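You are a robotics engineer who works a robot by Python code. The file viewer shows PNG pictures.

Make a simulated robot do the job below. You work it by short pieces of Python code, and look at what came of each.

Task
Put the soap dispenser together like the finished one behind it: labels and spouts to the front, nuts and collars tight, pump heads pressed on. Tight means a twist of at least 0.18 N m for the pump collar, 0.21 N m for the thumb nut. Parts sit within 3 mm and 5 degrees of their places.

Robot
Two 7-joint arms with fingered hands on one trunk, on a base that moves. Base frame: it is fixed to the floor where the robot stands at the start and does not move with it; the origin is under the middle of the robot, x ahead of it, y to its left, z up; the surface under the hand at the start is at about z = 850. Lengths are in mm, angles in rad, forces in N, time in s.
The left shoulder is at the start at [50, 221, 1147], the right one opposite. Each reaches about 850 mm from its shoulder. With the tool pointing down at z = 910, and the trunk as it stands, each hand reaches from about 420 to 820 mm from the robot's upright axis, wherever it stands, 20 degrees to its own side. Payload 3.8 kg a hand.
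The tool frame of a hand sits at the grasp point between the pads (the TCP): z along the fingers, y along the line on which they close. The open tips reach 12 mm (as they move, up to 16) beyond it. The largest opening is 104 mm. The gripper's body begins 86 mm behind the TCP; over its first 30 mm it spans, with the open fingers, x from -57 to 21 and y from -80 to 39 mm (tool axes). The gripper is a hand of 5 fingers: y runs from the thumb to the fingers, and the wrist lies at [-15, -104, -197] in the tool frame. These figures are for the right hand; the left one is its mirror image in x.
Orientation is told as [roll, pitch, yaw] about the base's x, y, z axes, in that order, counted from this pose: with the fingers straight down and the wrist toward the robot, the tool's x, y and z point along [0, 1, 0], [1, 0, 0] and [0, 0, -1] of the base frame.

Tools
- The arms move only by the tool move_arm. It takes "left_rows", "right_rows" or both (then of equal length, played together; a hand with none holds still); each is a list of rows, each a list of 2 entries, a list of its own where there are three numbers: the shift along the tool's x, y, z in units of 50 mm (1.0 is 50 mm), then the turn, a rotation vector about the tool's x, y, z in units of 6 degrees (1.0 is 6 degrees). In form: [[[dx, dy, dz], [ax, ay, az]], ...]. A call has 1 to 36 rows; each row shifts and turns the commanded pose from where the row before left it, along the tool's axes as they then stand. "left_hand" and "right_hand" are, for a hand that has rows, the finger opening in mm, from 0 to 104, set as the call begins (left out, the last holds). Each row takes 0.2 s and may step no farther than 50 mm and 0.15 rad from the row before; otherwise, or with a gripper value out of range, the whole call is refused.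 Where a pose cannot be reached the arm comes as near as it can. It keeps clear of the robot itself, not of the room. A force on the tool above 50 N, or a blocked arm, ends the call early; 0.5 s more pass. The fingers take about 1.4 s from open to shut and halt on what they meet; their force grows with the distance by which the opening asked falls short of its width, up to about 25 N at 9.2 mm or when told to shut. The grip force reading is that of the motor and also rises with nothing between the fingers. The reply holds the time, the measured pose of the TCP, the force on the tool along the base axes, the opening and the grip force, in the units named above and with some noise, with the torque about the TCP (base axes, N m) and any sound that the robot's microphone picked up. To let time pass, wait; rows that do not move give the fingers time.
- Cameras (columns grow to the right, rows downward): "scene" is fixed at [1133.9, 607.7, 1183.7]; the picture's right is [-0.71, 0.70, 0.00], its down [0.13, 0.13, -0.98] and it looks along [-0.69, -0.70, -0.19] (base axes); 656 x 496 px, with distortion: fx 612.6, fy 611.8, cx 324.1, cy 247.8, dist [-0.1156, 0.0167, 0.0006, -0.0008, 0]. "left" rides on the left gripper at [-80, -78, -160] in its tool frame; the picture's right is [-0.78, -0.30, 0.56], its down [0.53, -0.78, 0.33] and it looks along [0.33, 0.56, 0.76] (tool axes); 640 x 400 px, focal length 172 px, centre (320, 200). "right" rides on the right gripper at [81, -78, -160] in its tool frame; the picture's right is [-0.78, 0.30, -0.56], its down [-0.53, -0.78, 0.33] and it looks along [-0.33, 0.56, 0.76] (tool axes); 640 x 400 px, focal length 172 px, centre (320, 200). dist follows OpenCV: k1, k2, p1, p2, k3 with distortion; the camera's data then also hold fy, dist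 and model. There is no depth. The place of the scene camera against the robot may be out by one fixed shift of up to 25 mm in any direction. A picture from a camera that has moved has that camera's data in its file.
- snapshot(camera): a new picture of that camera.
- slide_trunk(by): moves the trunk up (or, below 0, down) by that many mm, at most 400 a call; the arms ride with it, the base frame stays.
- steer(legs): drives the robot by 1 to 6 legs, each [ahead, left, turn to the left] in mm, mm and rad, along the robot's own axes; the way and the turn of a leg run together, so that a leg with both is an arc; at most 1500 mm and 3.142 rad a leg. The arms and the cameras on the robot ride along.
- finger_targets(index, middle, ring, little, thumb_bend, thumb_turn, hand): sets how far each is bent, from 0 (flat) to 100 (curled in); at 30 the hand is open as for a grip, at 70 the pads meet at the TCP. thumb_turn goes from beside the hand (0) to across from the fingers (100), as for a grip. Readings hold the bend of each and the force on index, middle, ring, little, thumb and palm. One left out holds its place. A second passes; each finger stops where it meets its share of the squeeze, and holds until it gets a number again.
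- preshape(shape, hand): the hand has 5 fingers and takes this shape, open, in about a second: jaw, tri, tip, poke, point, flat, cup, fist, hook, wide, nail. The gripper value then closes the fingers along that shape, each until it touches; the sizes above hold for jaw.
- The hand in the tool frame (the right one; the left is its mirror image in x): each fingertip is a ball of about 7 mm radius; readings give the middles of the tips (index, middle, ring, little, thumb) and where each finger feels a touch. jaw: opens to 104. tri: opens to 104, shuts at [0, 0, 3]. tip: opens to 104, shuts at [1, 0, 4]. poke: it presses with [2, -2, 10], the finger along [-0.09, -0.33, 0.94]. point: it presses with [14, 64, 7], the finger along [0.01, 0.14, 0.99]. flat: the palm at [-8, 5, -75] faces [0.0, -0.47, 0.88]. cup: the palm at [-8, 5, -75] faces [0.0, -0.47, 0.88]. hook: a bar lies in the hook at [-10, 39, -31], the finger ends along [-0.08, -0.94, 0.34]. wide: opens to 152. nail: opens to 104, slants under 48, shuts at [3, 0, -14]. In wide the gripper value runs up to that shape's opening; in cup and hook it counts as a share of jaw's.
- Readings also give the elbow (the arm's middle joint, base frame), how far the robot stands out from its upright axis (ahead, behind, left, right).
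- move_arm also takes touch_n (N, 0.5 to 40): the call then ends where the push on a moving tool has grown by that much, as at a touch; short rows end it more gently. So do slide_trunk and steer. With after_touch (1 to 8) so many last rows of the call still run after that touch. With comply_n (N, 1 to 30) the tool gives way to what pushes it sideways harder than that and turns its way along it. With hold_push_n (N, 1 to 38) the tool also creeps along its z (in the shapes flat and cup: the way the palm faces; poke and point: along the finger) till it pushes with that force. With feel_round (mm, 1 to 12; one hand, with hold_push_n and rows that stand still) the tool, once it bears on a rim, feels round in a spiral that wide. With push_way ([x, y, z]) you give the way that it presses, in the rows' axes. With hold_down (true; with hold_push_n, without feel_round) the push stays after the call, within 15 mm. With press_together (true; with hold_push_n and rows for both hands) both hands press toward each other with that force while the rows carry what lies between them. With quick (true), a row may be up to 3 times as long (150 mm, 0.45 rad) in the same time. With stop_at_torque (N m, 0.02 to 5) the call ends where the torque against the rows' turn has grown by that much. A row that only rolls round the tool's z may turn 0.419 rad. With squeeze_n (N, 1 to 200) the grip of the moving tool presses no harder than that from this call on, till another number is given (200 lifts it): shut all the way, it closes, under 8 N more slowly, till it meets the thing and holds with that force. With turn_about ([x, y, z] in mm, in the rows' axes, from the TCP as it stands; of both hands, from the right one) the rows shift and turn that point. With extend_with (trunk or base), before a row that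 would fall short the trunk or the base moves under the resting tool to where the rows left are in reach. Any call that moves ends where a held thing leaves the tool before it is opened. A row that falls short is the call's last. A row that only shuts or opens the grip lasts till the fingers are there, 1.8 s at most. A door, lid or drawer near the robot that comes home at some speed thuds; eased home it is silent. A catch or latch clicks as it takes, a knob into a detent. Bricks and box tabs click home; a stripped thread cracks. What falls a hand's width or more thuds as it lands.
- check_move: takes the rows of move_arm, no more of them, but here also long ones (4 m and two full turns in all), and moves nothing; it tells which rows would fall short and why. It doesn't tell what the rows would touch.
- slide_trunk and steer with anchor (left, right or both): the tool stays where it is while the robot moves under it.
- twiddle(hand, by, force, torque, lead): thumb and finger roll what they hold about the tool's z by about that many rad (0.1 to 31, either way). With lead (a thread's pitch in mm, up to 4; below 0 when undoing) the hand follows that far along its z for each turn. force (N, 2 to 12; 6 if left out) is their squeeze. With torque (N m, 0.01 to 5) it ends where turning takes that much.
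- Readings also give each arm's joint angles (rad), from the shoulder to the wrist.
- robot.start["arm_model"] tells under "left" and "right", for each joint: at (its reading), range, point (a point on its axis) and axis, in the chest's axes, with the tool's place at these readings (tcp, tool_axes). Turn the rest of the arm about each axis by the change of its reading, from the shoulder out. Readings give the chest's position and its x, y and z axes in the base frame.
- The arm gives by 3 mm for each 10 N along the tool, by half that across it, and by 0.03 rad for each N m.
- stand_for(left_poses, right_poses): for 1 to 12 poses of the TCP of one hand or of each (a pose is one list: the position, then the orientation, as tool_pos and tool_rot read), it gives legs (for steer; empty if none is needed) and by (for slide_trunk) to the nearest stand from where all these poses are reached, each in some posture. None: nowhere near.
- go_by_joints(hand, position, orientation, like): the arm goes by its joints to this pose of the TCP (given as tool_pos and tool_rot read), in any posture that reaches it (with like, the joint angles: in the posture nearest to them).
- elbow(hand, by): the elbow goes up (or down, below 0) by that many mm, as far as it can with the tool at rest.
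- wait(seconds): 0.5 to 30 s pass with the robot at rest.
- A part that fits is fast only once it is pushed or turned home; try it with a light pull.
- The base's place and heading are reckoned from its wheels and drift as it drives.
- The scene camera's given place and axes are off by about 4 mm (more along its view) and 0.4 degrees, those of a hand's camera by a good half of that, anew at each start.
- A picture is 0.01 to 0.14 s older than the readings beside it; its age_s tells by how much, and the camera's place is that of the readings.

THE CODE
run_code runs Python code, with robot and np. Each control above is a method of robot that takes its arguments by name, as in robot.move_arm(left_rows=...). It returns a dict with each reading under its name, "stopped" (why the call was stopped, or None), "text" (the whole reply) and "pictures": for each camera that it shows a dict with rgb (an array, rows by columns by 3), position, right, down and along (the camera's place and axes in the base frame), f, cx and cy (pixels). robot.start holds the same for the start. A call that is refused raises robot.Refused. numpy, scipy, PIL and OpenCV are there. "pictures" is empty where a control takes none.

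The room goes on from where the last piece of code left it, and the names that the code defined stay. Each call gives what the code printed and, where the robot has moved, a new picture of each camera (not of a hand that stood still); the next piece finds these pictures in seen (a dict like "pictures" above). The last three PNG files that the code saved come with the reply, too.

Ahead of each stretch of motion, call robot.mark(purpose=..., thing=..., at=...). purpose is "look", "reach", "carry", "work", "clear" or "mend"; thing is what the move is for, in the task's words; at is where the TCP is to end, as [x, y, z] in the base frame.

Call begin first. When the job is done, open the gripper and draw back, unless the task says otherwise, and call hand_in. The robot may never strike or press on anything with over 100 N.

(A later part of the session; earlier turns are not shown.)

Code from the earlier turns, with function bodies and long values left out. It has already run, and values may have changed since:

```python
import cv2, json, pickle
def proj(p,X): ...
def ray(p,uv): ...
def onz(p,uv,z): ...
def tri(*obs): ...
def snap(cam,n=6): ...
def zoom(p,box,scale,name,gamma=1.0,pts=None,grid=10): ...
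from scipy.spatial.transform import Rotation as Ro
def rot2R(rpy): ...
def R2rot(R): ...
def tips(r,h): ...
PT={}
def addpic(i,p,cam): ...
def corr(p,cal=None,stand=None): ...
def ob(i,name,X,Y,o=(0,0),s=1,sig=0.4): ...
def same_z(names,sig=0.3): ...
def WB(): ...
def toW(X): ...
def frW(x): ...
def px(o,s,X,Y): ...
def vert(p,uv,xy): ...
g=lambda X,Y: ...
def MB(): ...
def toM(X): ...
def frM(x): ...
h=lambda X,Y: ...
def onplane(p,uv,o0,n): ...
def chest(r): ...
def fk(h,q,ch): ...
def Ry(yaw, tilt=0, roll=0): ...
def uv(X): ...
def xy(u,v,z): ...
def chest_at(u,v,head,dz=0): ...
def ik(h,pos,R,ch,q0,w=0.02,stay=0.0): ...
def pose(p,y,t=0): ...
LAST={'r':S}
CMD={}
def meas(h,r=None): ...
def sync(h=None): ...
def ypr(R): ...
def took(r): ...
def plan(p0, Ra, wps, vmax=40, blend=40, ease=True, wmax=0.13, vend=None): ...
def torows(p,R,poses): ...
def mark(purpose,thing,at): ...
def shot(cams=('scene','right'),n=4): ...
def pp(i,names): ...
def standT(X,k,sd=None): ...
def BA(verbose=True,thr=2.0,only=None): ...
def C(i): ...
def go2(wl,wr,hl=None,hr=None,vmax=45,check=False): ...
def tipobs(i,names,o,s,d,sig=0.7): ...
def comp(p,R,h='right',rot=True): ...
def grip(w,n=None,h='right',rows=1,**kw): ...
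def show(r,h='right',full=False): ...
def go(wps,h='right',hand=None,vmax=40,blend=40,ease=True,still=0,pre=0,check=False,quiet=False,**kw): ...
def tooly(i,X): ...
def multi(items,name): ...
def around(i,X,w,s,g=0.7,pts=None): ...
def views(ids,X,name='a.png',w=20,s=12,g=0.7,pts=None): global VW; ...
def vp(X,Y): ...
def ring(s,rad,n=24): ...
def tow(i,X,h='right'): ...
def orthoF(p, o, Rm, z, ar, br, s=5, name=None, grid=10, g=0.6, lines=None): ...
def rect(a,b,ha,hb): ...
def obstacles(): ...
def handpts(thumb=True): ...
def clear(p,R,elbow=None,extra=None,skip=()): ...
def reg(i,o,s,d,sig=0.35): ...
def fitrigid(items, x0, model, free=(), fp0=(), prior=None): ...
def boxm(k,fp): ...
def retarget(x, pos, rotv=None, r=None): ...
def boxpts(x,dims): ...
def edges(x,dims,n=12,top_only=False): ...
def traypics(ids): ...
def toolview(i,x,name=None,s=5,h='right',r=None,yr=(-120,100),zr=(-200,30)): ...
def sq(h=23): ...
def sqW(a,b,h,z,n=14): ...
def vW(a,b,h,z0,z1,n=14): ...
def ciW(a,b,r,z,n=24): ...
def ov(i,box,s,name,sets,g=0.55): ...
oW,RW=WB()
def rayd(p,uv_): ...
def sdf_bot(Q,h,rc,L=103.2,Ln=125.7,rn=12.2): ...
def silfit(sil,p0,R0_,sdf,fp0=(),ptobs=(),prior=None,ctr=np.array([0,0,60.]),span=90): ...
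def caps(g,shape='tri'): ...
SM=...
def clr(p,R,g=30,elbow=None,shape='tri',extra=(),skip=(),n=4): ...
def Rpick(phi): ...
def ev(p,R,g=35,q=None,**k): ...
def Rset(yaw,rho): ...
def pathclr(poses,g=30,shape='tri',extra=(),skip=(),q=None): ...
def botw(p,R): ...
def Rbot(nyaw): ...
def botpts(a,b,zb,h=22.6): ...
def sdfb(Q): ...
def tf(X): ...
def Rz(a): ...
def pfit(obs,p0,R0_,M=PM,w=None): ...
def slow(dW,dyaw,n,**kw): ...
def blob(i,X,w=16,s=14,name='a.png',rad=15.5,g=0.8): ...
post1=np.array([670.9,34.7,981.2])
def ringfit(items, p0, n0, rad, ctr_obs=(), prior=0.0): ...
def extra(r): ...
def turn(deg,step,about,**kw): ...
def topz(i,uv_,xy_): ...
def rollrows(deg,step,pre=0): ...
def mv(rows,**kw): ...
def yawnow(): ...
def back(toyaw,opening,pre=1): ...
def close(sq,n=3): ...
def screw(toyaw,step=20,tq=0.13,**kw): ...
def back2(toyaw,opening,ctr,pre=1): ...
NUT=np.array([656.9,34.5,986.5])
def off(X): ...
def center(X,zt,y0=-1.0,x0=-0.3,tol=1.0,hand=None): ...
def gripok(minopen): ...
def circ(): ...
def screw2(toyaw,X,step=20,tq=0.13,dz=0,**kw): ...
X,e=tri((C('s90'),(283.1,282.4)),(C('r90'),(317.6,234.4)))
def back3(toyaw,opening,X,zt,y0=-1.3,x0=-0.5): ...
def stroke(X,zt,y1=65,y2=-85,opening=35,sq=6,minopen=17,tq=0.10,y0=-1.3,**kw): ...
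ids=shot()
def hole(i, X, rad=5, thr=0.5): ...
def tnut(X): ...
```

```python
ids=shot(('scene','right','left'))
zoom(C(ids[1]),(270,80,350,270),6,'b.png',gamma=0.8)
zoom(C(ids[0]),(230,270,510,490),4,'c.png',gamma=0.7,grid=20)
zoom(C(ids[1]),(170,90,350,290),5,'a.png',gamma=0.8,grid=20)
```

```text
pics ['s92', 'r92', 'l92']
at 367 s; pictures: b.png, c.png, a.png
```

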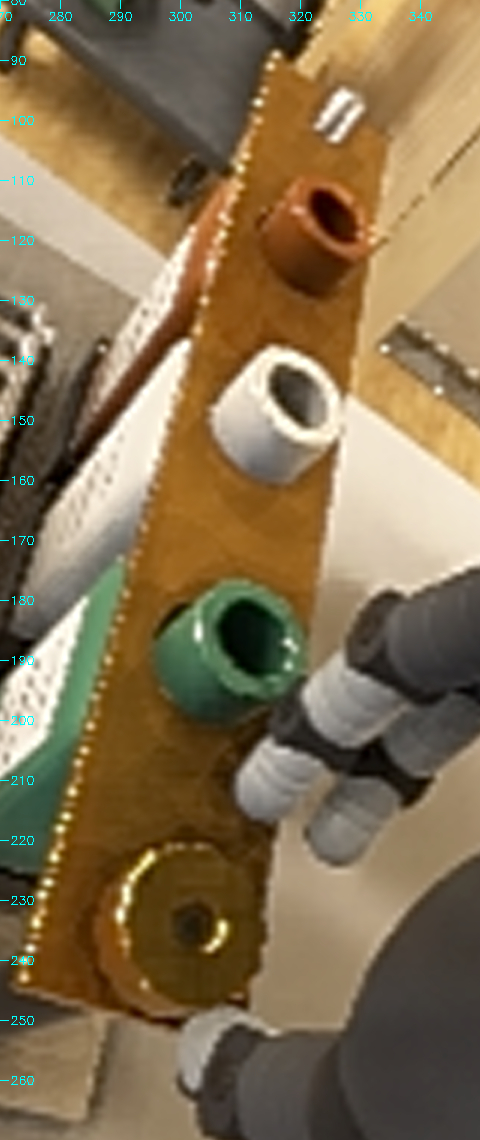

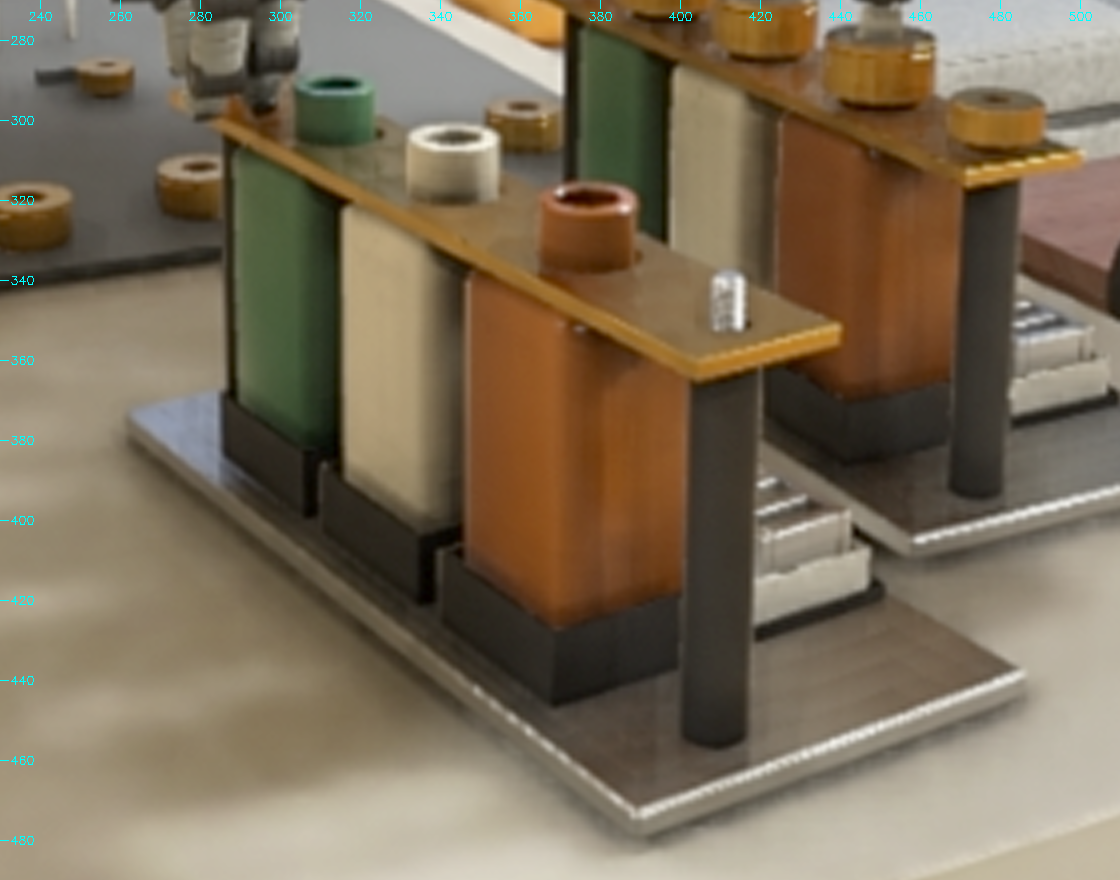

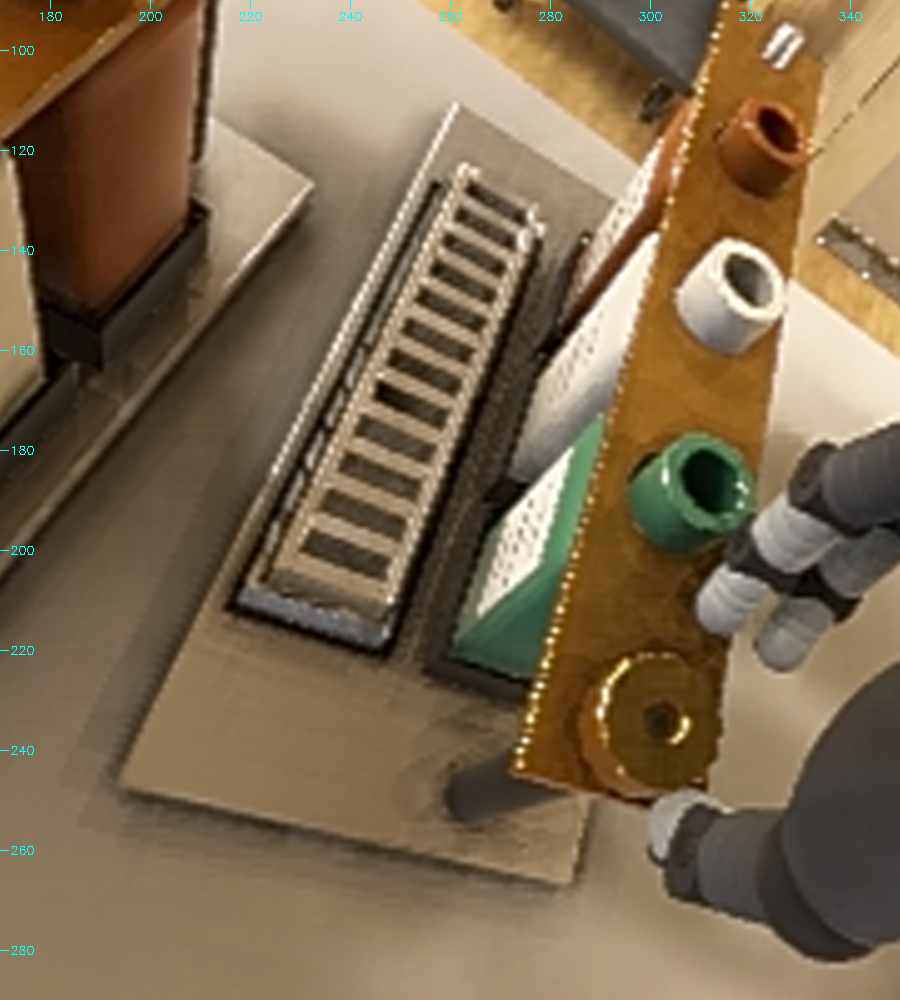

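```python
os_=(230,270); o=(270,80)
Xn=onz(C('r92'),px(o,6,193,925),985.8); print('nut',Xn)
res={}
for nm,a,b in [('post2',(728,275),(347,97)),('O',(588,197),(335,212)),('C',(453,137),(297,395)),('G',(335,84),(248,637))]:
    X,e=tri((C('s92'),px(os_,4,*a)),(C('r92'),px(o,6,*b))); print(nm,X,e); res[nm]=X
for nm,a in [('bl',(127,415)),('br',(642,815)),('fr',(1026,672))]:
    X=onz(C('s92'),px(os_,4,*a),858.8); print(nm,X)
for nm,a in [('fl',(122,783)),('bl',(573,882)),('fr',(457,103))]:
    print(nm,onz(C('r92'),px((170,90),5,*a),858.8))
d=res['post2']-Xn; print(np.degrees(np.arctan2(d[1],d[0]))-90,np.linalg.norm(d[:2]))
print({k:PT[k] for k in ['post1','post2','bBL','bBR','bFL','bFR']})
for nm,a in [('pl_fl',(20,985)),('pl_bl',(245,1030)),('pl_fr',(275,50))]:
    print(nm,onz(C('r92'),px(o,6,*a),969.5))
print(LAST['r']['right_fingertips'])
```

```text
nut [642.54  32.98 985.8 ]
post2 [700.5 275.3 981.9] [0.0, 0.0]
O [688.2 220.  986.3] [0.1, 0.1]
C [672.1 155.7 985.7] [0.3, 0.3]
G [656.1  90.5 985.7] [0.2, 0.2]
bl [675.07   7.85 858.8 ]
br [741.48 286.14 858.8 ]
fr [617.51 315.36 858.8 ]
fl [551.95  35.3  858.8 ]
bl [677.77   5.57 858.8 ]
fr [619.92 315.96 858.8 ]
-13.451931150202839 249.15553110919964
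{'post1': array([670.59,  34.47, 981.23]), 'post2': array([701.  , 282.46, 981.21]), 'bBL': array([741.85, 296.86, 858.8 ]), 'bBR': array([706.51,  10.39, 858.39]), 'bFL': array([614.33, 312.53, 858.63]), 'bFR': array([578.83,  25.91, 858.62])}
pl_fl [618.6   24.76 969.5 ]
pl_bl [661.86  17.47 969.5 ]
pl_fr [685.16 298.7  969.5 ]
[[9.2, 26.0, 3.6], [-9.0, 24.8, 3.7], [-24.6, -6.8, -56.5], [-37.0, -8.0, -62.2], [0.0, -25.9, 2.7]]
at 367 s; pictures: none, as the robot has not moved
```

```python
def setW(p1,p2):
    global RW,post1,post2,OW
    post1=np.r_[p1[:2],981.2]; post2=np.r_[p2[:2],981.2]; d=post2-post1; b=d/np.linalg.norm(d); a=np.array([b[1],-b[0],0])
    RW=np.array([a,b,[0,0,1]]).T; OW=np.r_[(post1[:2]+post2[:2])/2,858.8]
    for nm,bb in [('green',-66),('cream',0),('orange',66)]:
        X=OW+RW@[0.3,bb,0]; SM[nm]=(X[0],X[1],31,963); SM[nm+'N']=(X[0],X[1],13,986)
    SM['post1']=(post1[0],post1[1],15,987); SM['post2']=(post2[0],post2[1],8,982)
def WB(): return OW,RW
SM.pop('nutA',None)
setW(np.array([642.5,32.9]),np.array([700.5,275.6])); NUT=np.array([642.5,33.0,985.8])
def mv2(rows,about=(0,0,0),alpha=0.4,**kw):
    p,R=CMD['right']; ab=np.array(about,float)
    for d,w in rows:
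        P=p+R@ab+R@(np.array(d)*50); R=R@Ro.from_rotvec(np.radians(np.array(w)*6.)).as_matrix(); p=P-R@ab
    if np.abs(ab).max()>0: kw['turn_about']=[float(v) for v in ab]
    rows=[[[float(v) for v in d],[float(v) for v in w]] for d,w in rows]
    took(robot.move_arm(right_rows=rows,**kw)); r=LAST['r']; pm_,Rm=meas('right')
    if r['stopped'] or kw.get('hold_push_n'): sync('right')
    else: CMD['right']=(p+alpha*(pm_-p),R)
    show(r,'right'); print('    err',(pm_-p).round(1))
    ex=[l for l in extra(r) if 'allow' not in l and 'mean force' not in l]
    if ex: print('   ',ex)
    return r
def toward(X,zt,x0,y0):
    p,R=CMD['right']; return R.T@(np.r_[X[:2],zt]-p)-[x0,y0,0]
robot.mark(purpose='mend',thing='thumb nut',at=[643,35,985.5])
d=toward(NUT,985.5,-0.5,-2); print(d)
d1=np.array([0,-4,-4.]); d3=np.array([0,0,3.5])
mv2([[d1/50,[0,0,0]],[(d-d1-d3)*0.5/50,[0,0,0]],[(d-d1-d3)*0.5/50,[0,0,0]],[d3/50,[0,0,0]]],right_hand=38)
print(off(NUT))
ids=shot(); zoom(C(ids[1]),(286,201,346,261),12,'b.png',gamma=0.7); u,a=hole(ids[1],NUT,6); print(u,a,onz(C(ids[1]),u,985.8))
```

```text
[14.86 -7.96 -0.8 ]
t=367.8 right pos [643.2  35.3 984. ] yaw/tilt/roll [65.32 -0.06  0.17] F [0.1, 0.6, -0.6] T [-0.01, 0.0, -0.04] open 35.8 grip 0.0 ff [0.1, 0.0, 0.0, 0.0, 0.0, 0.0] elbow [297.8, -164.5, 1156.0] stopped=None
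    err [ 0.3  0.3 -1.5]
[-0.32 -2.38 -1.8 ]
pics ['s93', 'r93']
[316.2  233.75] 31.305555555555557 [641.66  32.41 985.8 ]
at 368 s; pictures: scene, right, b.png
```

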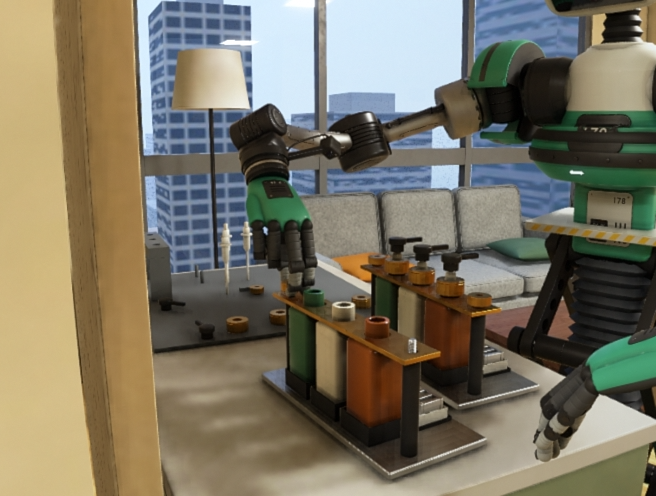

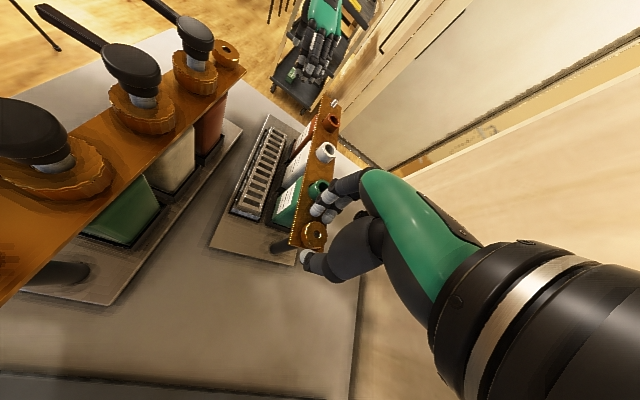

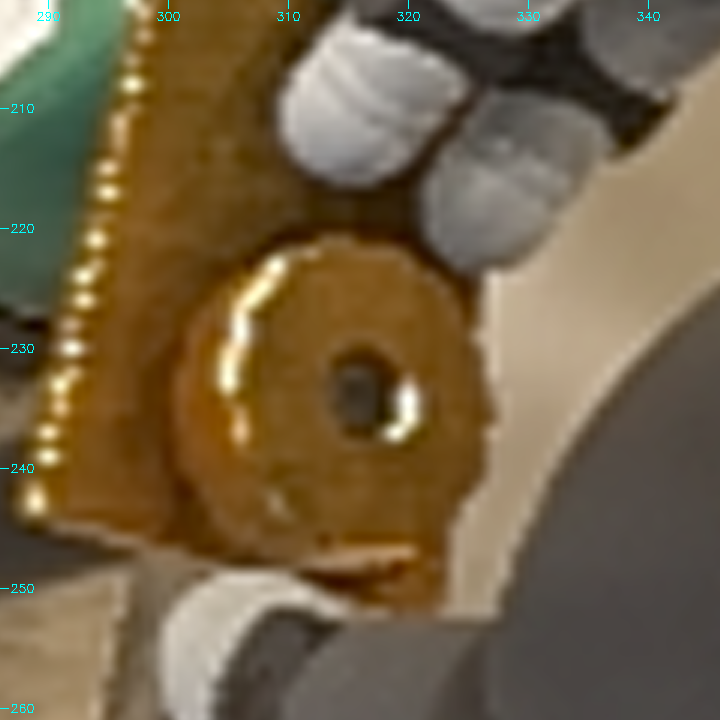

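```python
NUT[:2]=[642.1,32.7]
Z2=[[0,0,0],[0,0,0]]
def close2(sq,n=3): return mv2([Z2]*n,right_hand=0,squeeze_n=sq)
def screw3(toyaw,X,step=20,tq=0.10,**kw):
    p,R=CMD['right']; o=R.T@(np.r_[X[:2],p[2]]-p); print('   about',o.round(1),'circ',circ())
    return mv2(rollrows(yawnow()-toyaw,step),about=(o[0],o[1],0),stop_at_torque=tq,**kw)
def back4(toyaw,opening,X,zt,lift=4,x0=-0.5,y0=-2):
    d=toward(X,zt+lift,x0,y0)
    rows=[[d/50,[0,0,0]],Z2]+rollrows(yawnow()-toyaw,23.5,0)+[[[0,0,lift/50.],[0,0,0]]]
    return mv2(rows,about=(x0,y0,0),right_hand=opening)
robot.mark(purpose='work',thing='thumb nut',at=[642,31,985])
close2(9)
if gripok(15):
    r=screw3(-85,NUT); print('T',tnut(NUT))
ids=shot()
zoom(C(ids[1]),(296,211,336,251),14,'b.png',gamma=0.7)
zoom(C(ids[0]),(272,266,312,306),14,'a.png',gamma=0.7)
```

```text
t=369.5 right pos [643.   35.5 984. ] yaw/tilt/roll [65.32 -0.06  0.17] F [-0.5, 0.2, 0.8] T [-0.01, -0.03, -0.05] open 19.1 grip 8.8 ff [3.7, 5.6, 0.0, 0.0, 8.6, 0.0] elbow [297.8, -164.5, 1156.0] stopped=None
    {'right_mean force': [-0.17, 0.01, 0.35]}
    err [-0.   0.4 -0.9]
   about [-0.2 -2.7 -0. ] circ (array([-0.32, -2.26]), 18.435019082148436)
t=372.3 right pos [642.   30.8 984.7] yaw/tilt/roll [-85.37  -0.4    0.11] F [0.8, 3.0, 0.0] T [0.0, 0.01, 0.11] open 18.7 grip 9.6 ff [5.4, 4.2, 0.0, 0.0, 9.3, 0.1] elbow [350.8, -59.1, 1162.4] stopped=stopped in row 9 (right hand): the torque grew by the amount asked; the commanded pose is now the measured one
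    err [-0.6  0.8  0.2]
    ['stopped in row 9 (right hand): the torque grew by the amount asked; the commanded pose is now the measured one']
T 0.111
pics ['s94', 'r94']
at 372 s; pictures: scene, right, b.png, a.png
```

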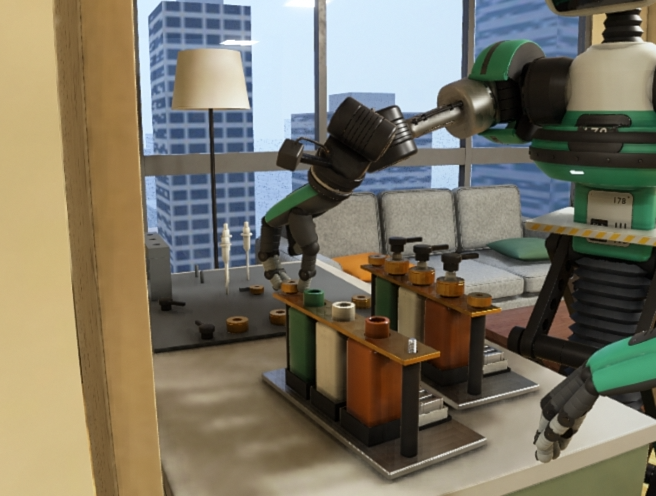

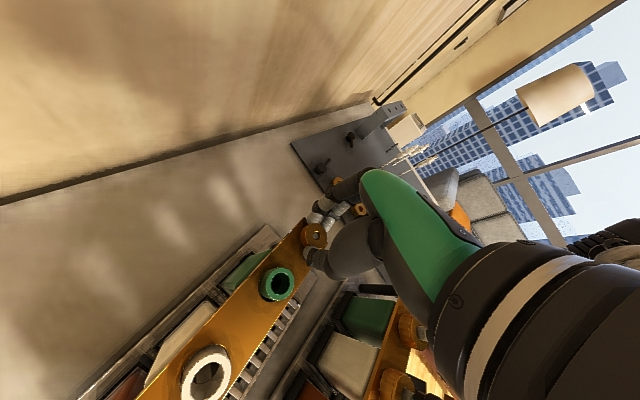

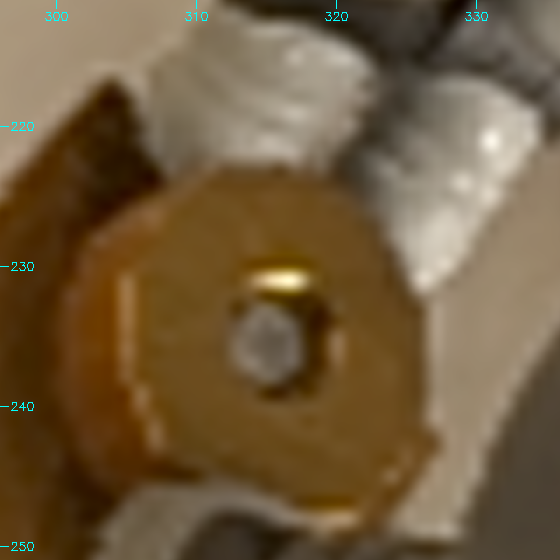

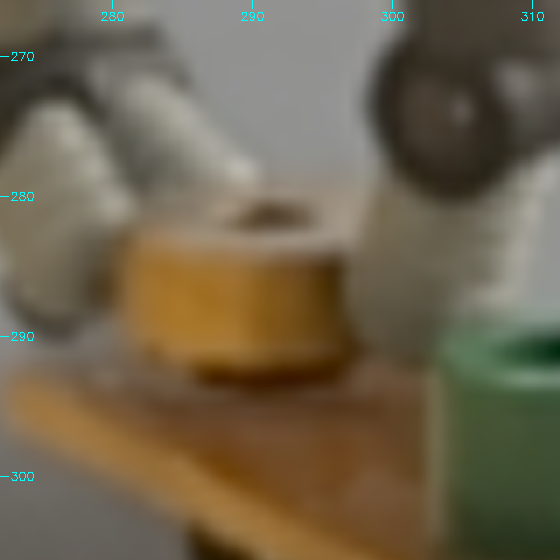

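```python
print(topz('s94',(291.5,281.4),NUT[:2]))
back4(45,36,NUT,985.0)
o=off(NUT); print(o)
ids=shot(('right',)); u,a=hole(ids[0],NUT,6); X=onz(C(ids[0]),u,985.3); print(u,a,X,off(X)); zoom(C(ids[0]),(286,201,346,261),12,'b.png',gamma=0.7)
```

```text
[641.55  33.17 984.86]
t=375.5 right pos [643.8  33.9 984.8] yaw/tilt/roll [45.09  0.11 -0.29] F [0.2, -1.0, -0.7] T [-0.01, 0.01, 0.0] open 37.4 grip 0.1 ff [0.0, 0.0, 0.0, 0.0, 0.0, 0.1] elbow [282.0, -193.0, 1177.7] stopped=None
    err [ 0.6 -0.5 -0.2]
[ 0.35 -2.05 -1.  ]
pics ['r95']
[315.14 234.36] 35.88888888888889 [640.94  32.31 985.3 ] [ 0.89 -3.15 -0.5 ]
at 375 s; pictures: scene, right, b.png
```

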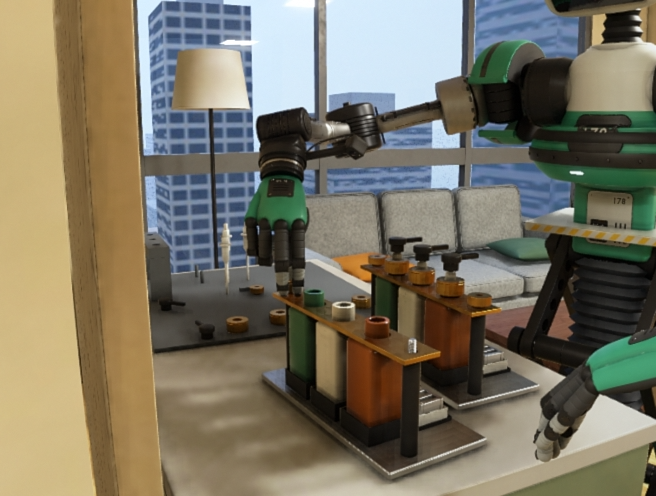

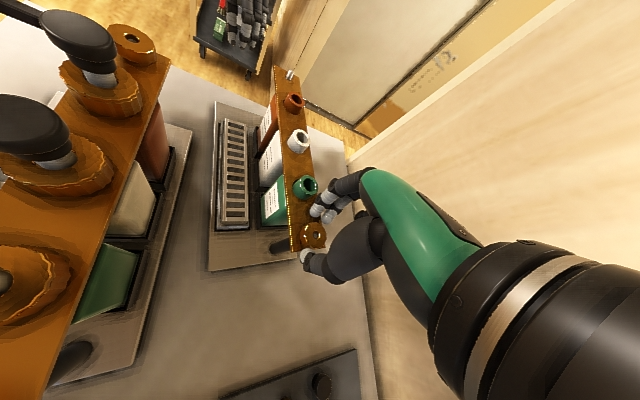

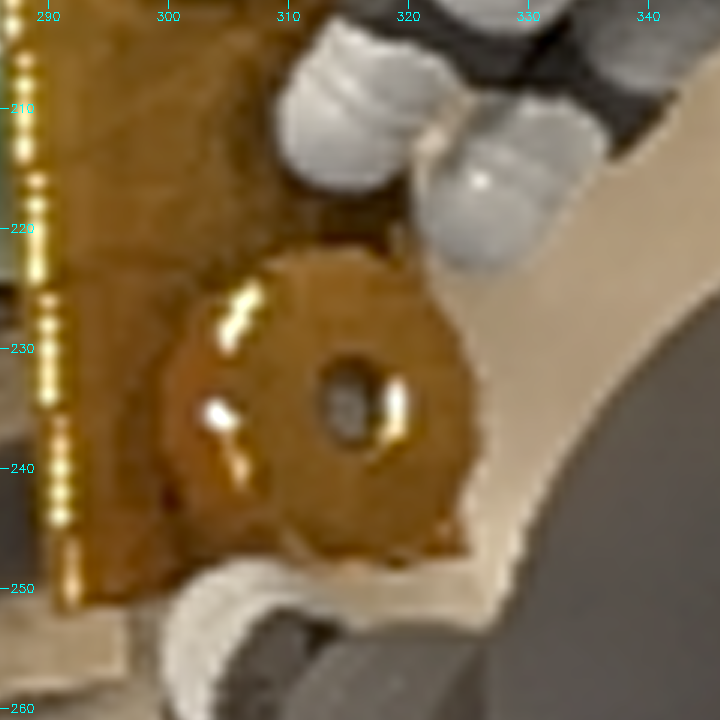

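```python
NUT[:2]=[641.7,32.7]
close2(22,4); print(gripok(12),LAST['r']['right_fingertips'],tnut(NUT))
if gripok(12):
    t0=tnut(NUT)
    r=screw3(yawnow()-70,NUT,step=4,tq=float(np.clip(0.30-max(t0,0),0.1,0.3))); print('T',tnut(NUT),LAST['r']['right_fingertips'])
```

```text
t=377.6 right pos [643.7  33.8 984.6] yaw/tilt/roll [45.09  0.11 -0.23] F [-1.8, -0.6, 0.3] T [0.02, 0.02, 0.01] open 16.5 grip 19.5 ff [9.0, 6.0, 0.1, 0.0, 17.4, 0.0] elbow [282.0, -193.0, 1177.7] stopped=None
    {'right_mean force': [-0.25, 0.01, 0.06]}
    err [ 0.3 -0.4 -0.3]
True [[10.3, 12.8, 4.3], [-9.7, 12.3, 3.6], [-25.1, -5.7, -64.4], [-36.0, -5.5, -70.6], [1.0, -20.9, 3.3]] 0.011
   about [ 0.3 -2.3  0. ] circ (array([ 0.68, -2.68]), 18.224142445032474)
t=384.0 right pos [644.   32.6 984.2] yaw/tilt/roll [-19.65  -0.4   -0.11] F [-2.0, -0.6, 0.1] T [0.03, -0.03, 0.23] open 15.4 grip 22.3 ff [14.5, 7.9, 0.0, 0.0, 25.4, 0.0] elbow [299.4, -172.7, 1174.0] stopped=stopped in row 18 (right hand): the torque grew by the amount asked; the commanded pose is now the measured one
    err [ 0.4  1.2 -0.6]
    ['stopped in row 18 (right hand): the torque grew by the amount asked; the commanded pose is now the measured one']
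T 0.228 [[8.1, 13.6, 4.3], [-7.5, 12.8, 4.4], [-25.0, -4.6, -64.0], [-37.1, -6.8, -69.7], [-1.1, -20.8, 2.6]]
at 384 s; pictures: scene, right
```

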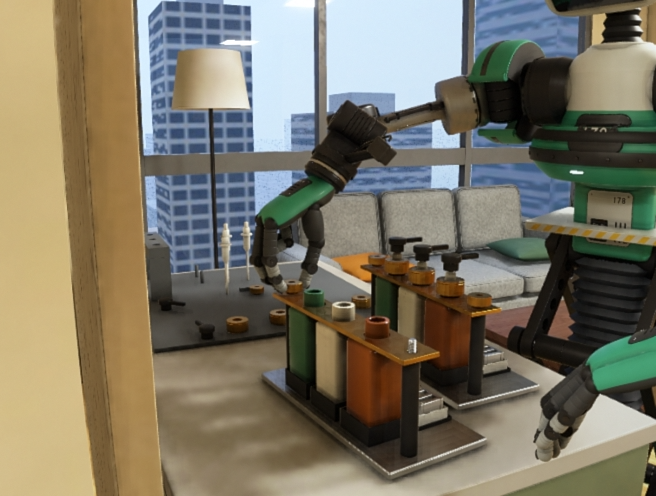

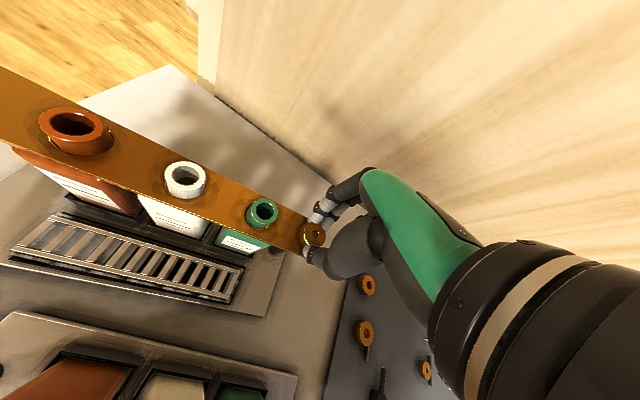

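```python
r=robot.snapshot(camera='scene'); print([k for k in r.keys()][:40])
def tq(n=6,X=None):
    v=[]
    for k in range(n):
        r=robot.snapshot(camera='scene')
        if 'right_torque' not in r: break
        v.append(r['right_torque']+r['right_force'])
    v=np.array(v); print('T,F mean',v.mean(0).round(3),'sd',v.std(0).round(3),'t',r.get('t')); return v
v=tq(8); print(v)
```

```text
['stopped', 'text', 'taken', 'pictures']
code179:8: RuntimeWarning: Mean of empty slice.
  v=np.array(v); print('T,F mean',v.mean(0).round(3),'sd',v.std(0).round(3),'t',r.get('t')); return v
numpy/_core/_methods.py:144: RuntimeWarning: invalid value encountered in scalar divide
  ret = ret.dtype.type(ret / rcount)
numpy/_core/_methods.py:222: RuntimeWarning: Degrees of freedom <= 0 for slice
  ret = _var(a, axis=axis, dtype=dtype, out=out, ddof=ddof,
numpy/_core/_methods.py:180: RuntimeWarning: invalid value encountered in divide
  arrmean = um.true_divide(arrmean, div, out=arrmean,
numpy/_core/_methods.py:214: RuntimeWarning: invalid value encountered in scalar divide
  ret = ret.dtype.type(ret / rcount)
T,F mean nan sd nan t None
[]
at 384 s; pictures: none, as the robot has not moved
```

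```python
r=screw3(yawnow()-18,NUT,step=4,tq=0.2); print('T',tnut(NUT))
def tavg(X,n=3):
    v=[tnut(X)]
    for k in range(n):
        took(robot.wait(seconds=0.5)); v.append(tnut(X))
    print('T samples',v,'mean',np.mean(v).round(3),[l for l in LAST['r']['text'].split('\n') if 'mean' in l and 'right' in l]); return np.mean(v)
tavg(NUT,2)
```

```text
about [-0.7 -2.2 -0. ] circ (array([ 1.13, -2.97]), 17.972858015890157)
t=385.5 right pos [643.4  30.5 985.5] yaw/tilt/roll [-37.41  -0.46   0.06] F [-3.8, -1.6, -0.5] T [0.0, -0.05, 0.39] open 15.4 grip 21.6 ff [14.7, 8.6, 0.0, 0.0, 27.3, 0.0] elbow [314.4, -147.5, 1167.0] stopped=None
    err [-0.5 -1.4  1.3]
T 0.379
T samples [0.379, 0.409, 0.35] mean 0.379 ['right_mean force: [-3.96, -1.66, 0.09]']
at 386 s; pictures: scene, right
```

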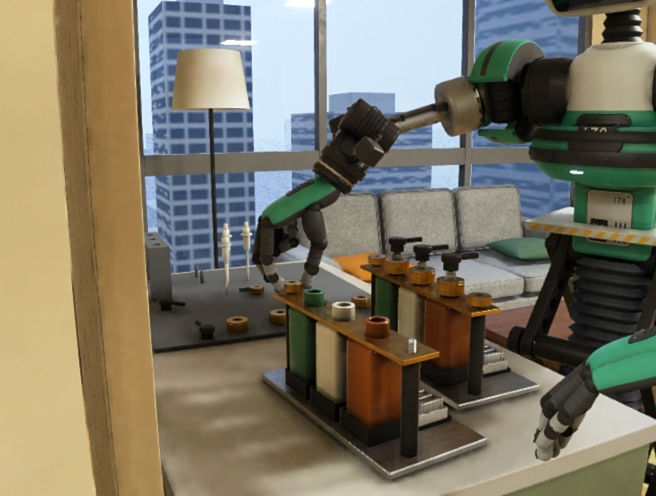

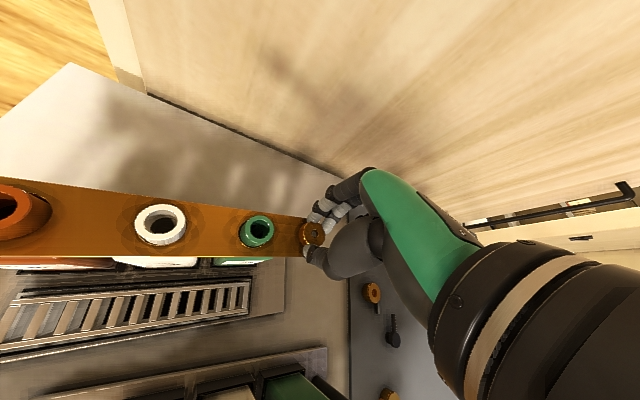

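```python
ch=chest(LAST['r']); q0=np.array(LAST['r']['right_joint angles'])
nB=np.array([426.4,-319,873])
for yw in [-80,-90,-95,-100,-105,-110,-120]:
    R=Ry(yw); p=np.r_[nB[:2],872]+R@[0,1.5,0]
    print(yw,ev(p,R,44,skip=('nutB','mat'))[1])
q=None
for yw in [100,85,65,40,10,-20,-50,-70,-85,-95]:
    R=Ry(yw); p=np.r_[post2[:2],985]+R@[0,2,0]
    q,e=ev(p,R,36,q=q,skip=('post2',)); print(yw,e)
print(meas('left')[0],ypr(meas('left')[1]),LAST['r']['left_elbow'])
```

```text
-80 (0.0, 0.01, 'mg', 0.69, 3, 'elb', array([ 109., -285., 1222.]), [('pump1', 3), ('pump2', 34), ('pump3', 43), ('headC', 82)])
-90 (0.0, 0.01, 'mg', 0.59, 5, 'elb', array([ 120., -282., 1208.]), [('pump1', 11), ('pump2', 34), ('pump3', 38), ('headC', 82)])
-95 (0.0, 0.01, 'mg', 0.54, 5, 'elb', array([ 127., -280., 1204.]), [('pump1', 14), ('pump2', 35), ('pump3', 36), ('headC', 82)])
-100 (0.0, 0.01, 'mg', 0.49, 5, 'elb', array([ 135., -278., 1202.]), [('pump1', 16), ('pump3', 34), ('pump2', 34), ('headC', 83)])
-105 (0.1, 0.01, 'mg', 0.45, 5, 'elb', array([ 142., -276., 1200.]), [('pump1', 18), ('pump3', 33), ('pump2', 34), ('headC', 85)])
-110 (0.1, 0.01, 'mg', 0.41, 5, 'elb', array([ 150., -274., 1198.]), [('pump1', 20), ('pump3', 33), ('pump2', 34), ('headC', 87)])
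-120 (0.1, 0.02, 'mg', 0.35, 5, 'elb', array([ 165., -270., 1198.]), [('pump1', 24), ('pump3', 34), ('pump2', 37), ('headC', 92)])
100 (36.0, 5.09, 'mg', 0.17, 3, 'elb', array([ 363.,   79., 1219.]), [('orangeN', 8), ('orange', 11), ('cream', 57), ('creamN', 68)])
85 (19.0, 2.63, 'mg', 0.18, 3, 'elb', array([ 362.,   79., 1217.]), [('orangeN', 2), ('orange', 11), ('cream', 54), ('creamN', 64)])
65 (0.6, 0.08, 'mg', 0.34, 1, 'elb', array([ 366.,   52., 1200.]), [('orangeN', 3), ('orange', 11), ('cream', 55), ('creamN', 64)])
40 (0.1, 0.01, 'mg', 0.51, 1, 'elb', array([ 366.,    4., 1183.]), [('orange', 12), ('orangeN', 16), ('cream', 63), ('creamN', 74)])
10 (0.0, 0.01, 'mg', 0.48, 1, 'elb', array([ 367.,   13., 1188.]), [('orange', 23), ('orangeN', 35), ('cream', 79), ('creamN', 82)])
-20 (0.1, 0.02, 'mg', 0.29, 1, 'elb', array([ 363.,   67., 1203.]), [('orange', 25), ('orangeN', 37), ('creamN', 74), ('cream', 77)])
-50 (14.0, 1.95, 'mg', 0.0, 1, 'elb', array([ 335.,  147., 1216.]), [('orange', 12), ('orangeN', 17), ('cream', 61), ('creamN', 67)])
-70 (36.8, 5.21, 'mg', 0.0, 1, 'elb', array([ 335.,  147., 1218.]), [('orangeN', 3), ('orange', 10), ('cream', 50), ('creamN', 59)])
-85 (53.5, 7.63, 'mg', 0.0, 1, 'elb', array([ 336.,  147., 1221.]), [('orangeN', -5), ('orange', 10), ('cream', 46), ('creamN', 54)])
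-95 (64.0, 9.13, 'mg', 0.0, 1, 'elb', array([ 336.,  147., 1222.]), [('orangeN', -5), ('orange', 10), ('cream', 45), ('creamN', 54)])
[661.1 471.5 913.2] [-85.2    0.06   0.46] [343.7, 541.1, 1159.2]
at 386 s; pictures: none, as the robot has not moved
```

```python
sync('right'); p,R=CMD['right']; Rn=Ry(-105); pn=np.r_[nB[:2],872]+Rn@[0,1.5,0]
wps=[(p+[0,0,45],R),(np.array([450,-265,1000.]),Ry(-100)),(pn+[0,0,60],Rn),(pn+[0,0,28],Rn)]
poses=go(wps,blend=[25,60,25],check=True,pre=2); pathclr(poses,44,skip=('post1','nutB'))
```

```text
17 every row is in reach
margin 0.18 [('pump1', 16), ('mat', 30), ('pump3', 33), ('pump2', 34), ('green', 36), ('greenN', 39), ('cream', 83)]
at 386 s; pictures: scene
```

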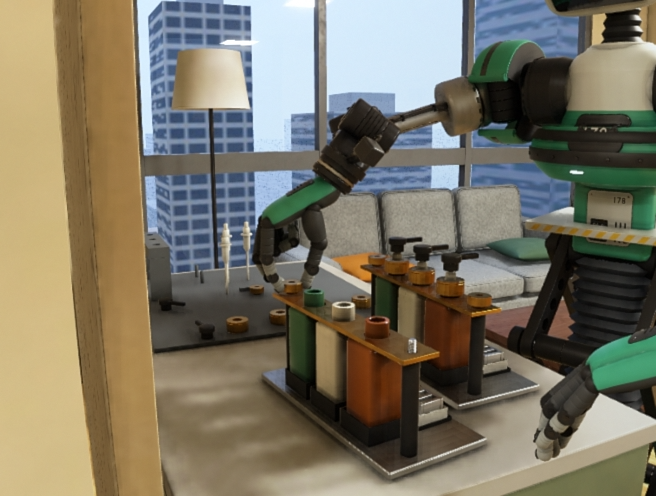

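```python
wps=[(p+[0,0,45],R),(np.array([432,-250,990.]),Ry(-103)),(pn+[-6,12,60],Rn),(pn+[0,0,28],Rn)]
poses=plan(p,R,wps,38,[25,60,25]); pathclr(poses,44,skip=('post1','nutB'))
robot.mark(purpose='clear',thing='thumb nut',at=[float(v) for v in p+[0,0,45]])
robot.mark(purpose='reach',thing='thumb nut',at=[float(v) for v in pn])
go(wps,hand=44,vmax=38,blend=[25,60,25],pre=3)
ids=shot()
o1=blob(ids[1],nB,20,14,'b.png',14.25); o2=blob(ids[0],nB,14,20,'a.png',14.25); print(o1,o2)
```

```text
margin 0.15 [('pump1', 18), ('mat', 30), ('pump3', 33), ('pump2', 34), ('green', 35), ('greenN', 38), ('cream', 83)]
t=393.0 right pos [ 421.8 -318.1  898.1] yaw/tilt/roll [-105.25    0.29   -0.29] F [0.5, 0.2, 0.2] T [0.03, -0.01, 0.0] open 44.2 grip 0.0 ff [0.0, 0.0, 0.1, 0.0, 0.1, 0.0] elbow [134.0, -279.1, 1211.4] stopped=None
    cmd-meas [ 4.2 -2.3  1.9] [-0.35 -0.2   0.25] rows 19
pics ['s96', 'r96']
(281, 215) (242, 272)
at 393 s; pictures: scene, right, b.png, a.png
```

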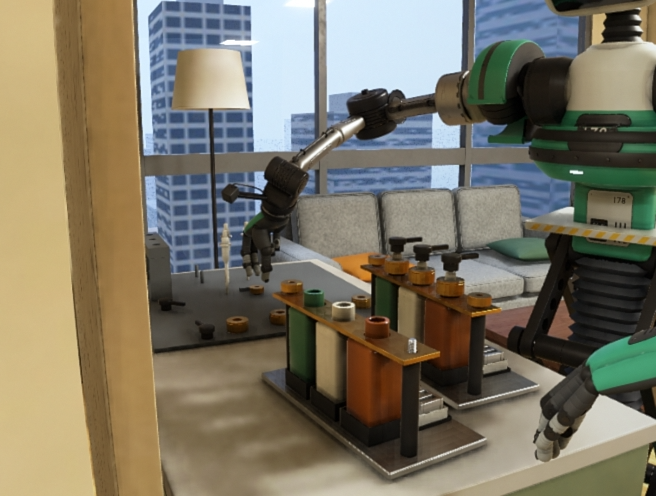

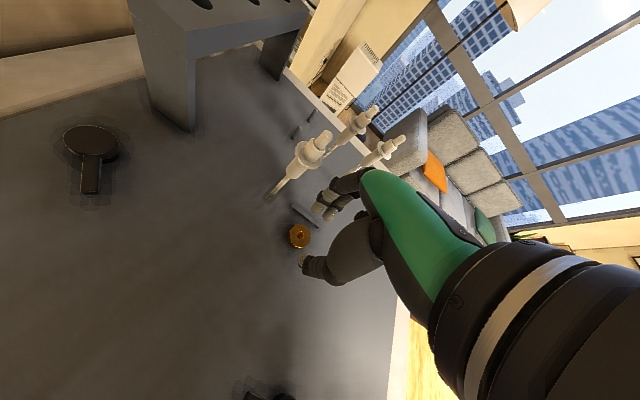

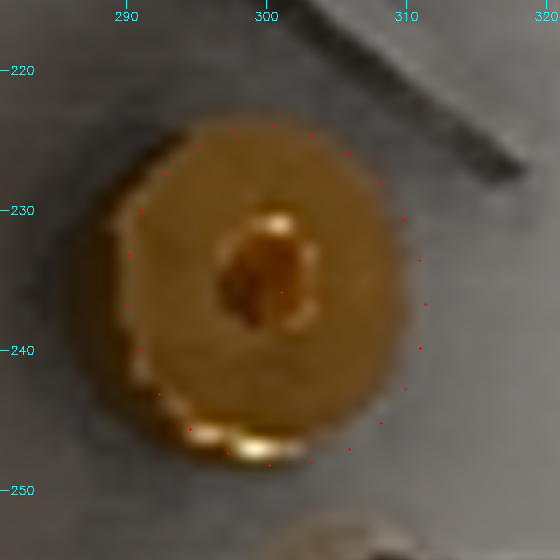

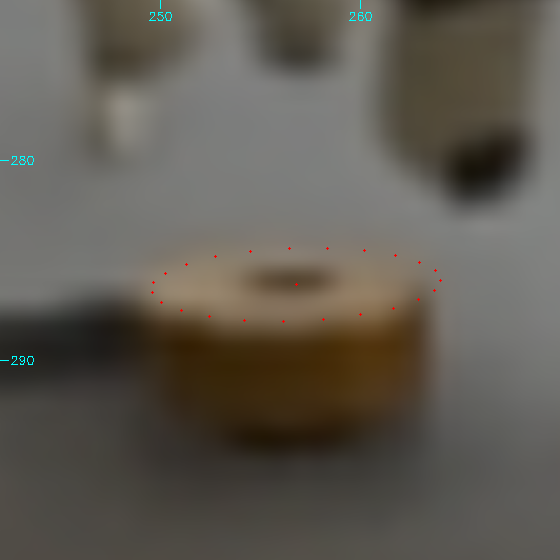

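```python
X,e=tri((C('s96'),(256.4,286.0)),(C('r96'),(300.0,234.8))); print(X,e,onz(C('r96'),(300.0,234.8),873.5))
zoom(C('r96'),(275,190,345,260),12,'b.png',gamma=0.7); zoom(C('s96'),(225,272,275,302),18,'a.png',gamma=0.7)
pm,Rm_=meas('right')
for u in [(302,215),(317,227.5)]: print(onz(C('r96'),u,858.7),tf(onz(C('r96'),u,858.7)))
print(tf(X))
```

```text
[ 427.6 -319.6  873.3] [0.6, 0.6] [ 428.25 -319.82  873.5 ]
[ 421.95 -350.92  858.7 ] [ 9.  31.8 39.2]
[ 396.54 -339.57  858.7 ] [-18.5  27.6  39.4]
[ 6.1  0.  24.8]
at 393 s; pictures: b.png, a.png
```

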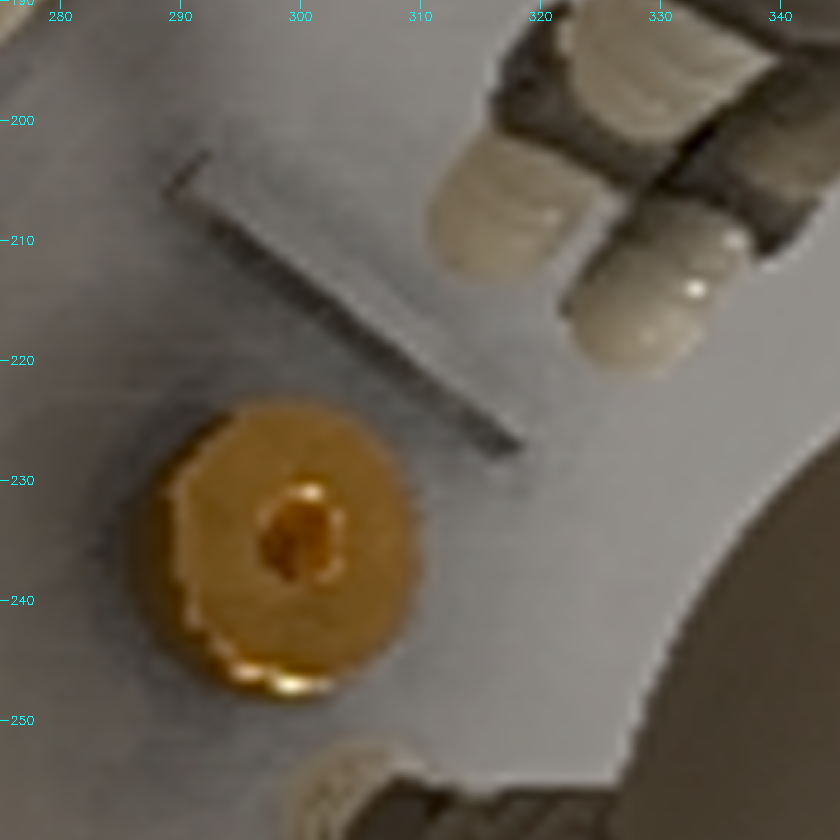

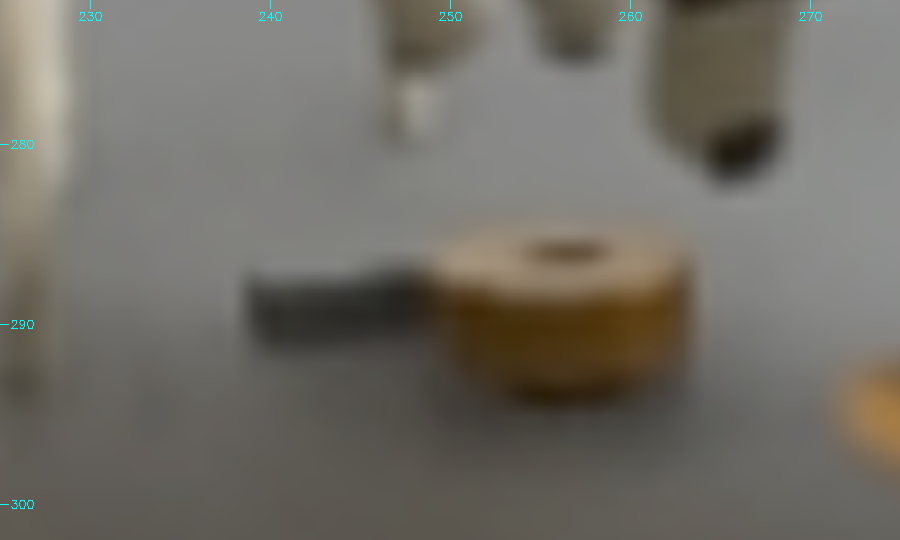

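```python
nB=np.array([427.9,-319.7,873.4]); sync('right'); p,R=CMD['right']
tg=np.r_[nB[:2],888]-R@[0,1.7,0]; tg[2]=888
go([(tg,Ry(-105))],hand=33)
ids=shot(('right',)); u,a=hole(ids[0],nB,5); X=onz(C(ids[0]),u,873.4); print(u,a,X,off(X),LAST['r']['right_fingertips']); zoom(C(ids[0]),(275,195,345,265),10,'b.png',gamma=0.7)
```

```text
t=393.9 right pos [ 428.5 -316.6  888.8] yaw/tilt/roll [-105.25   -0.      0.23] F [0.0, 0.0, 0.5] T [-0.02, -0.02, 0.03] open 31.1 grip 0.0 ff [0.0, 0.0, 0.0, 0.0, 0.0, 0.0] elbow [139.2, -279.7, 1201.0] stopped=None
    cmd-meas [-0.2 -1.5 -0.8] [0.06 0.22 0.25] rows 2
pics ['r97']
[307.95 233.76] 33.80555555555556 [ 429.62 -318.86  873.4 ] [ 1.61  1.89 15.41] [[8.6, 21.8, 4.0], [-9.5, 21.7, 3.3], [-25.2, -6.6, -54.9], [-36.1, -7.8, -63.3], [-0.4, -19.5, 1.8]]
at 394 s; pictures: scene, right, b.png
```

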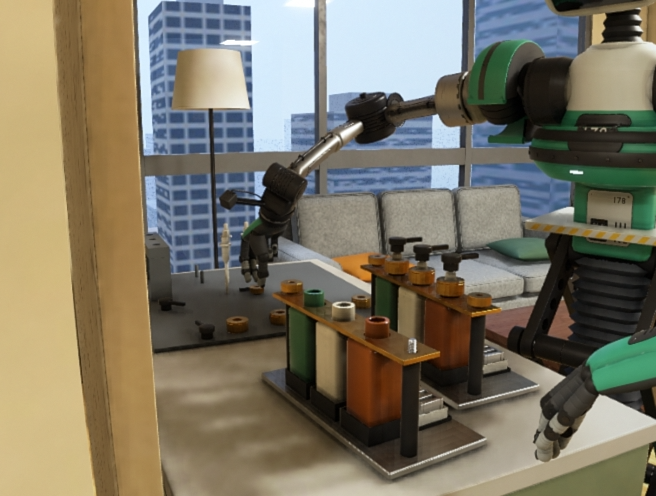

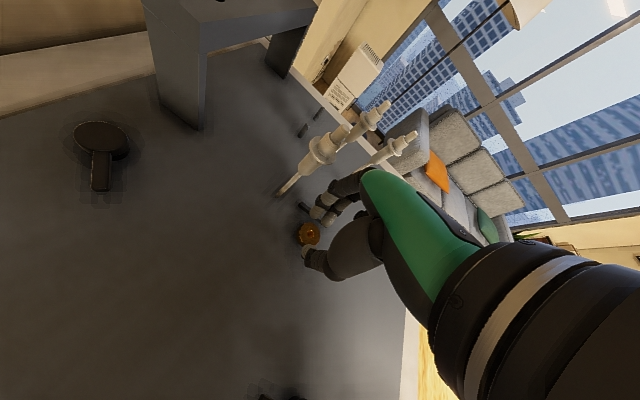

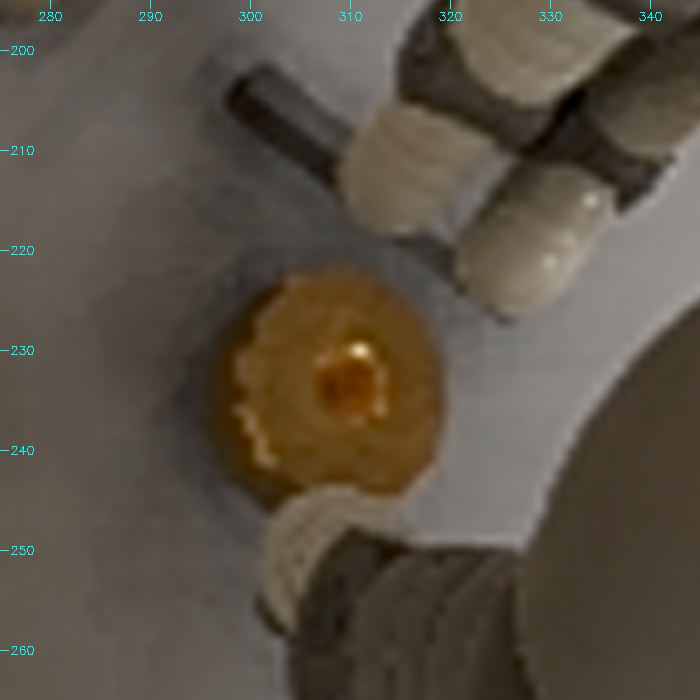

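```python
p,R=CMD['right']; pm_=meas('right')[0]
tg=np.r_[pm_[:2],872.3]+R@[0.8,0.3,0]+np.r_[(p-pm_)[:2],0]*0.6
r=go([(tg,R)],pre=1,touch_n=4); print(off(nB),r['right_fingertips'])
```

```text
t=395.3 right pos [ 429.5 -317.7  873.8] yaw/tilt/roll [-105.37   -0.11    0.11] F [-0.1, 0.8, 1.7] T [-0.06, 0.04, 0.0] open 33.7 grip 0.0 ff [0.1, 1.8, 0.1, 0.0, 0.1, 0.1] elbow [143.7, -272.4, 1194.8] stopped=None
    cmd-meas [-0.4 -0.3 -1.5] [0.14 0.08 0.37] rows 3
[-1.01  2.35  0.4 ] [[8.5, 22.9, 3.9], [-8.8, 22.9, 3.3], [-25.2, -6.9, -55.2], [-36.2, -8.3, -60.9], [-0.3, -24.3, 3.1]]
at 395 s; pictures: scene, right
```

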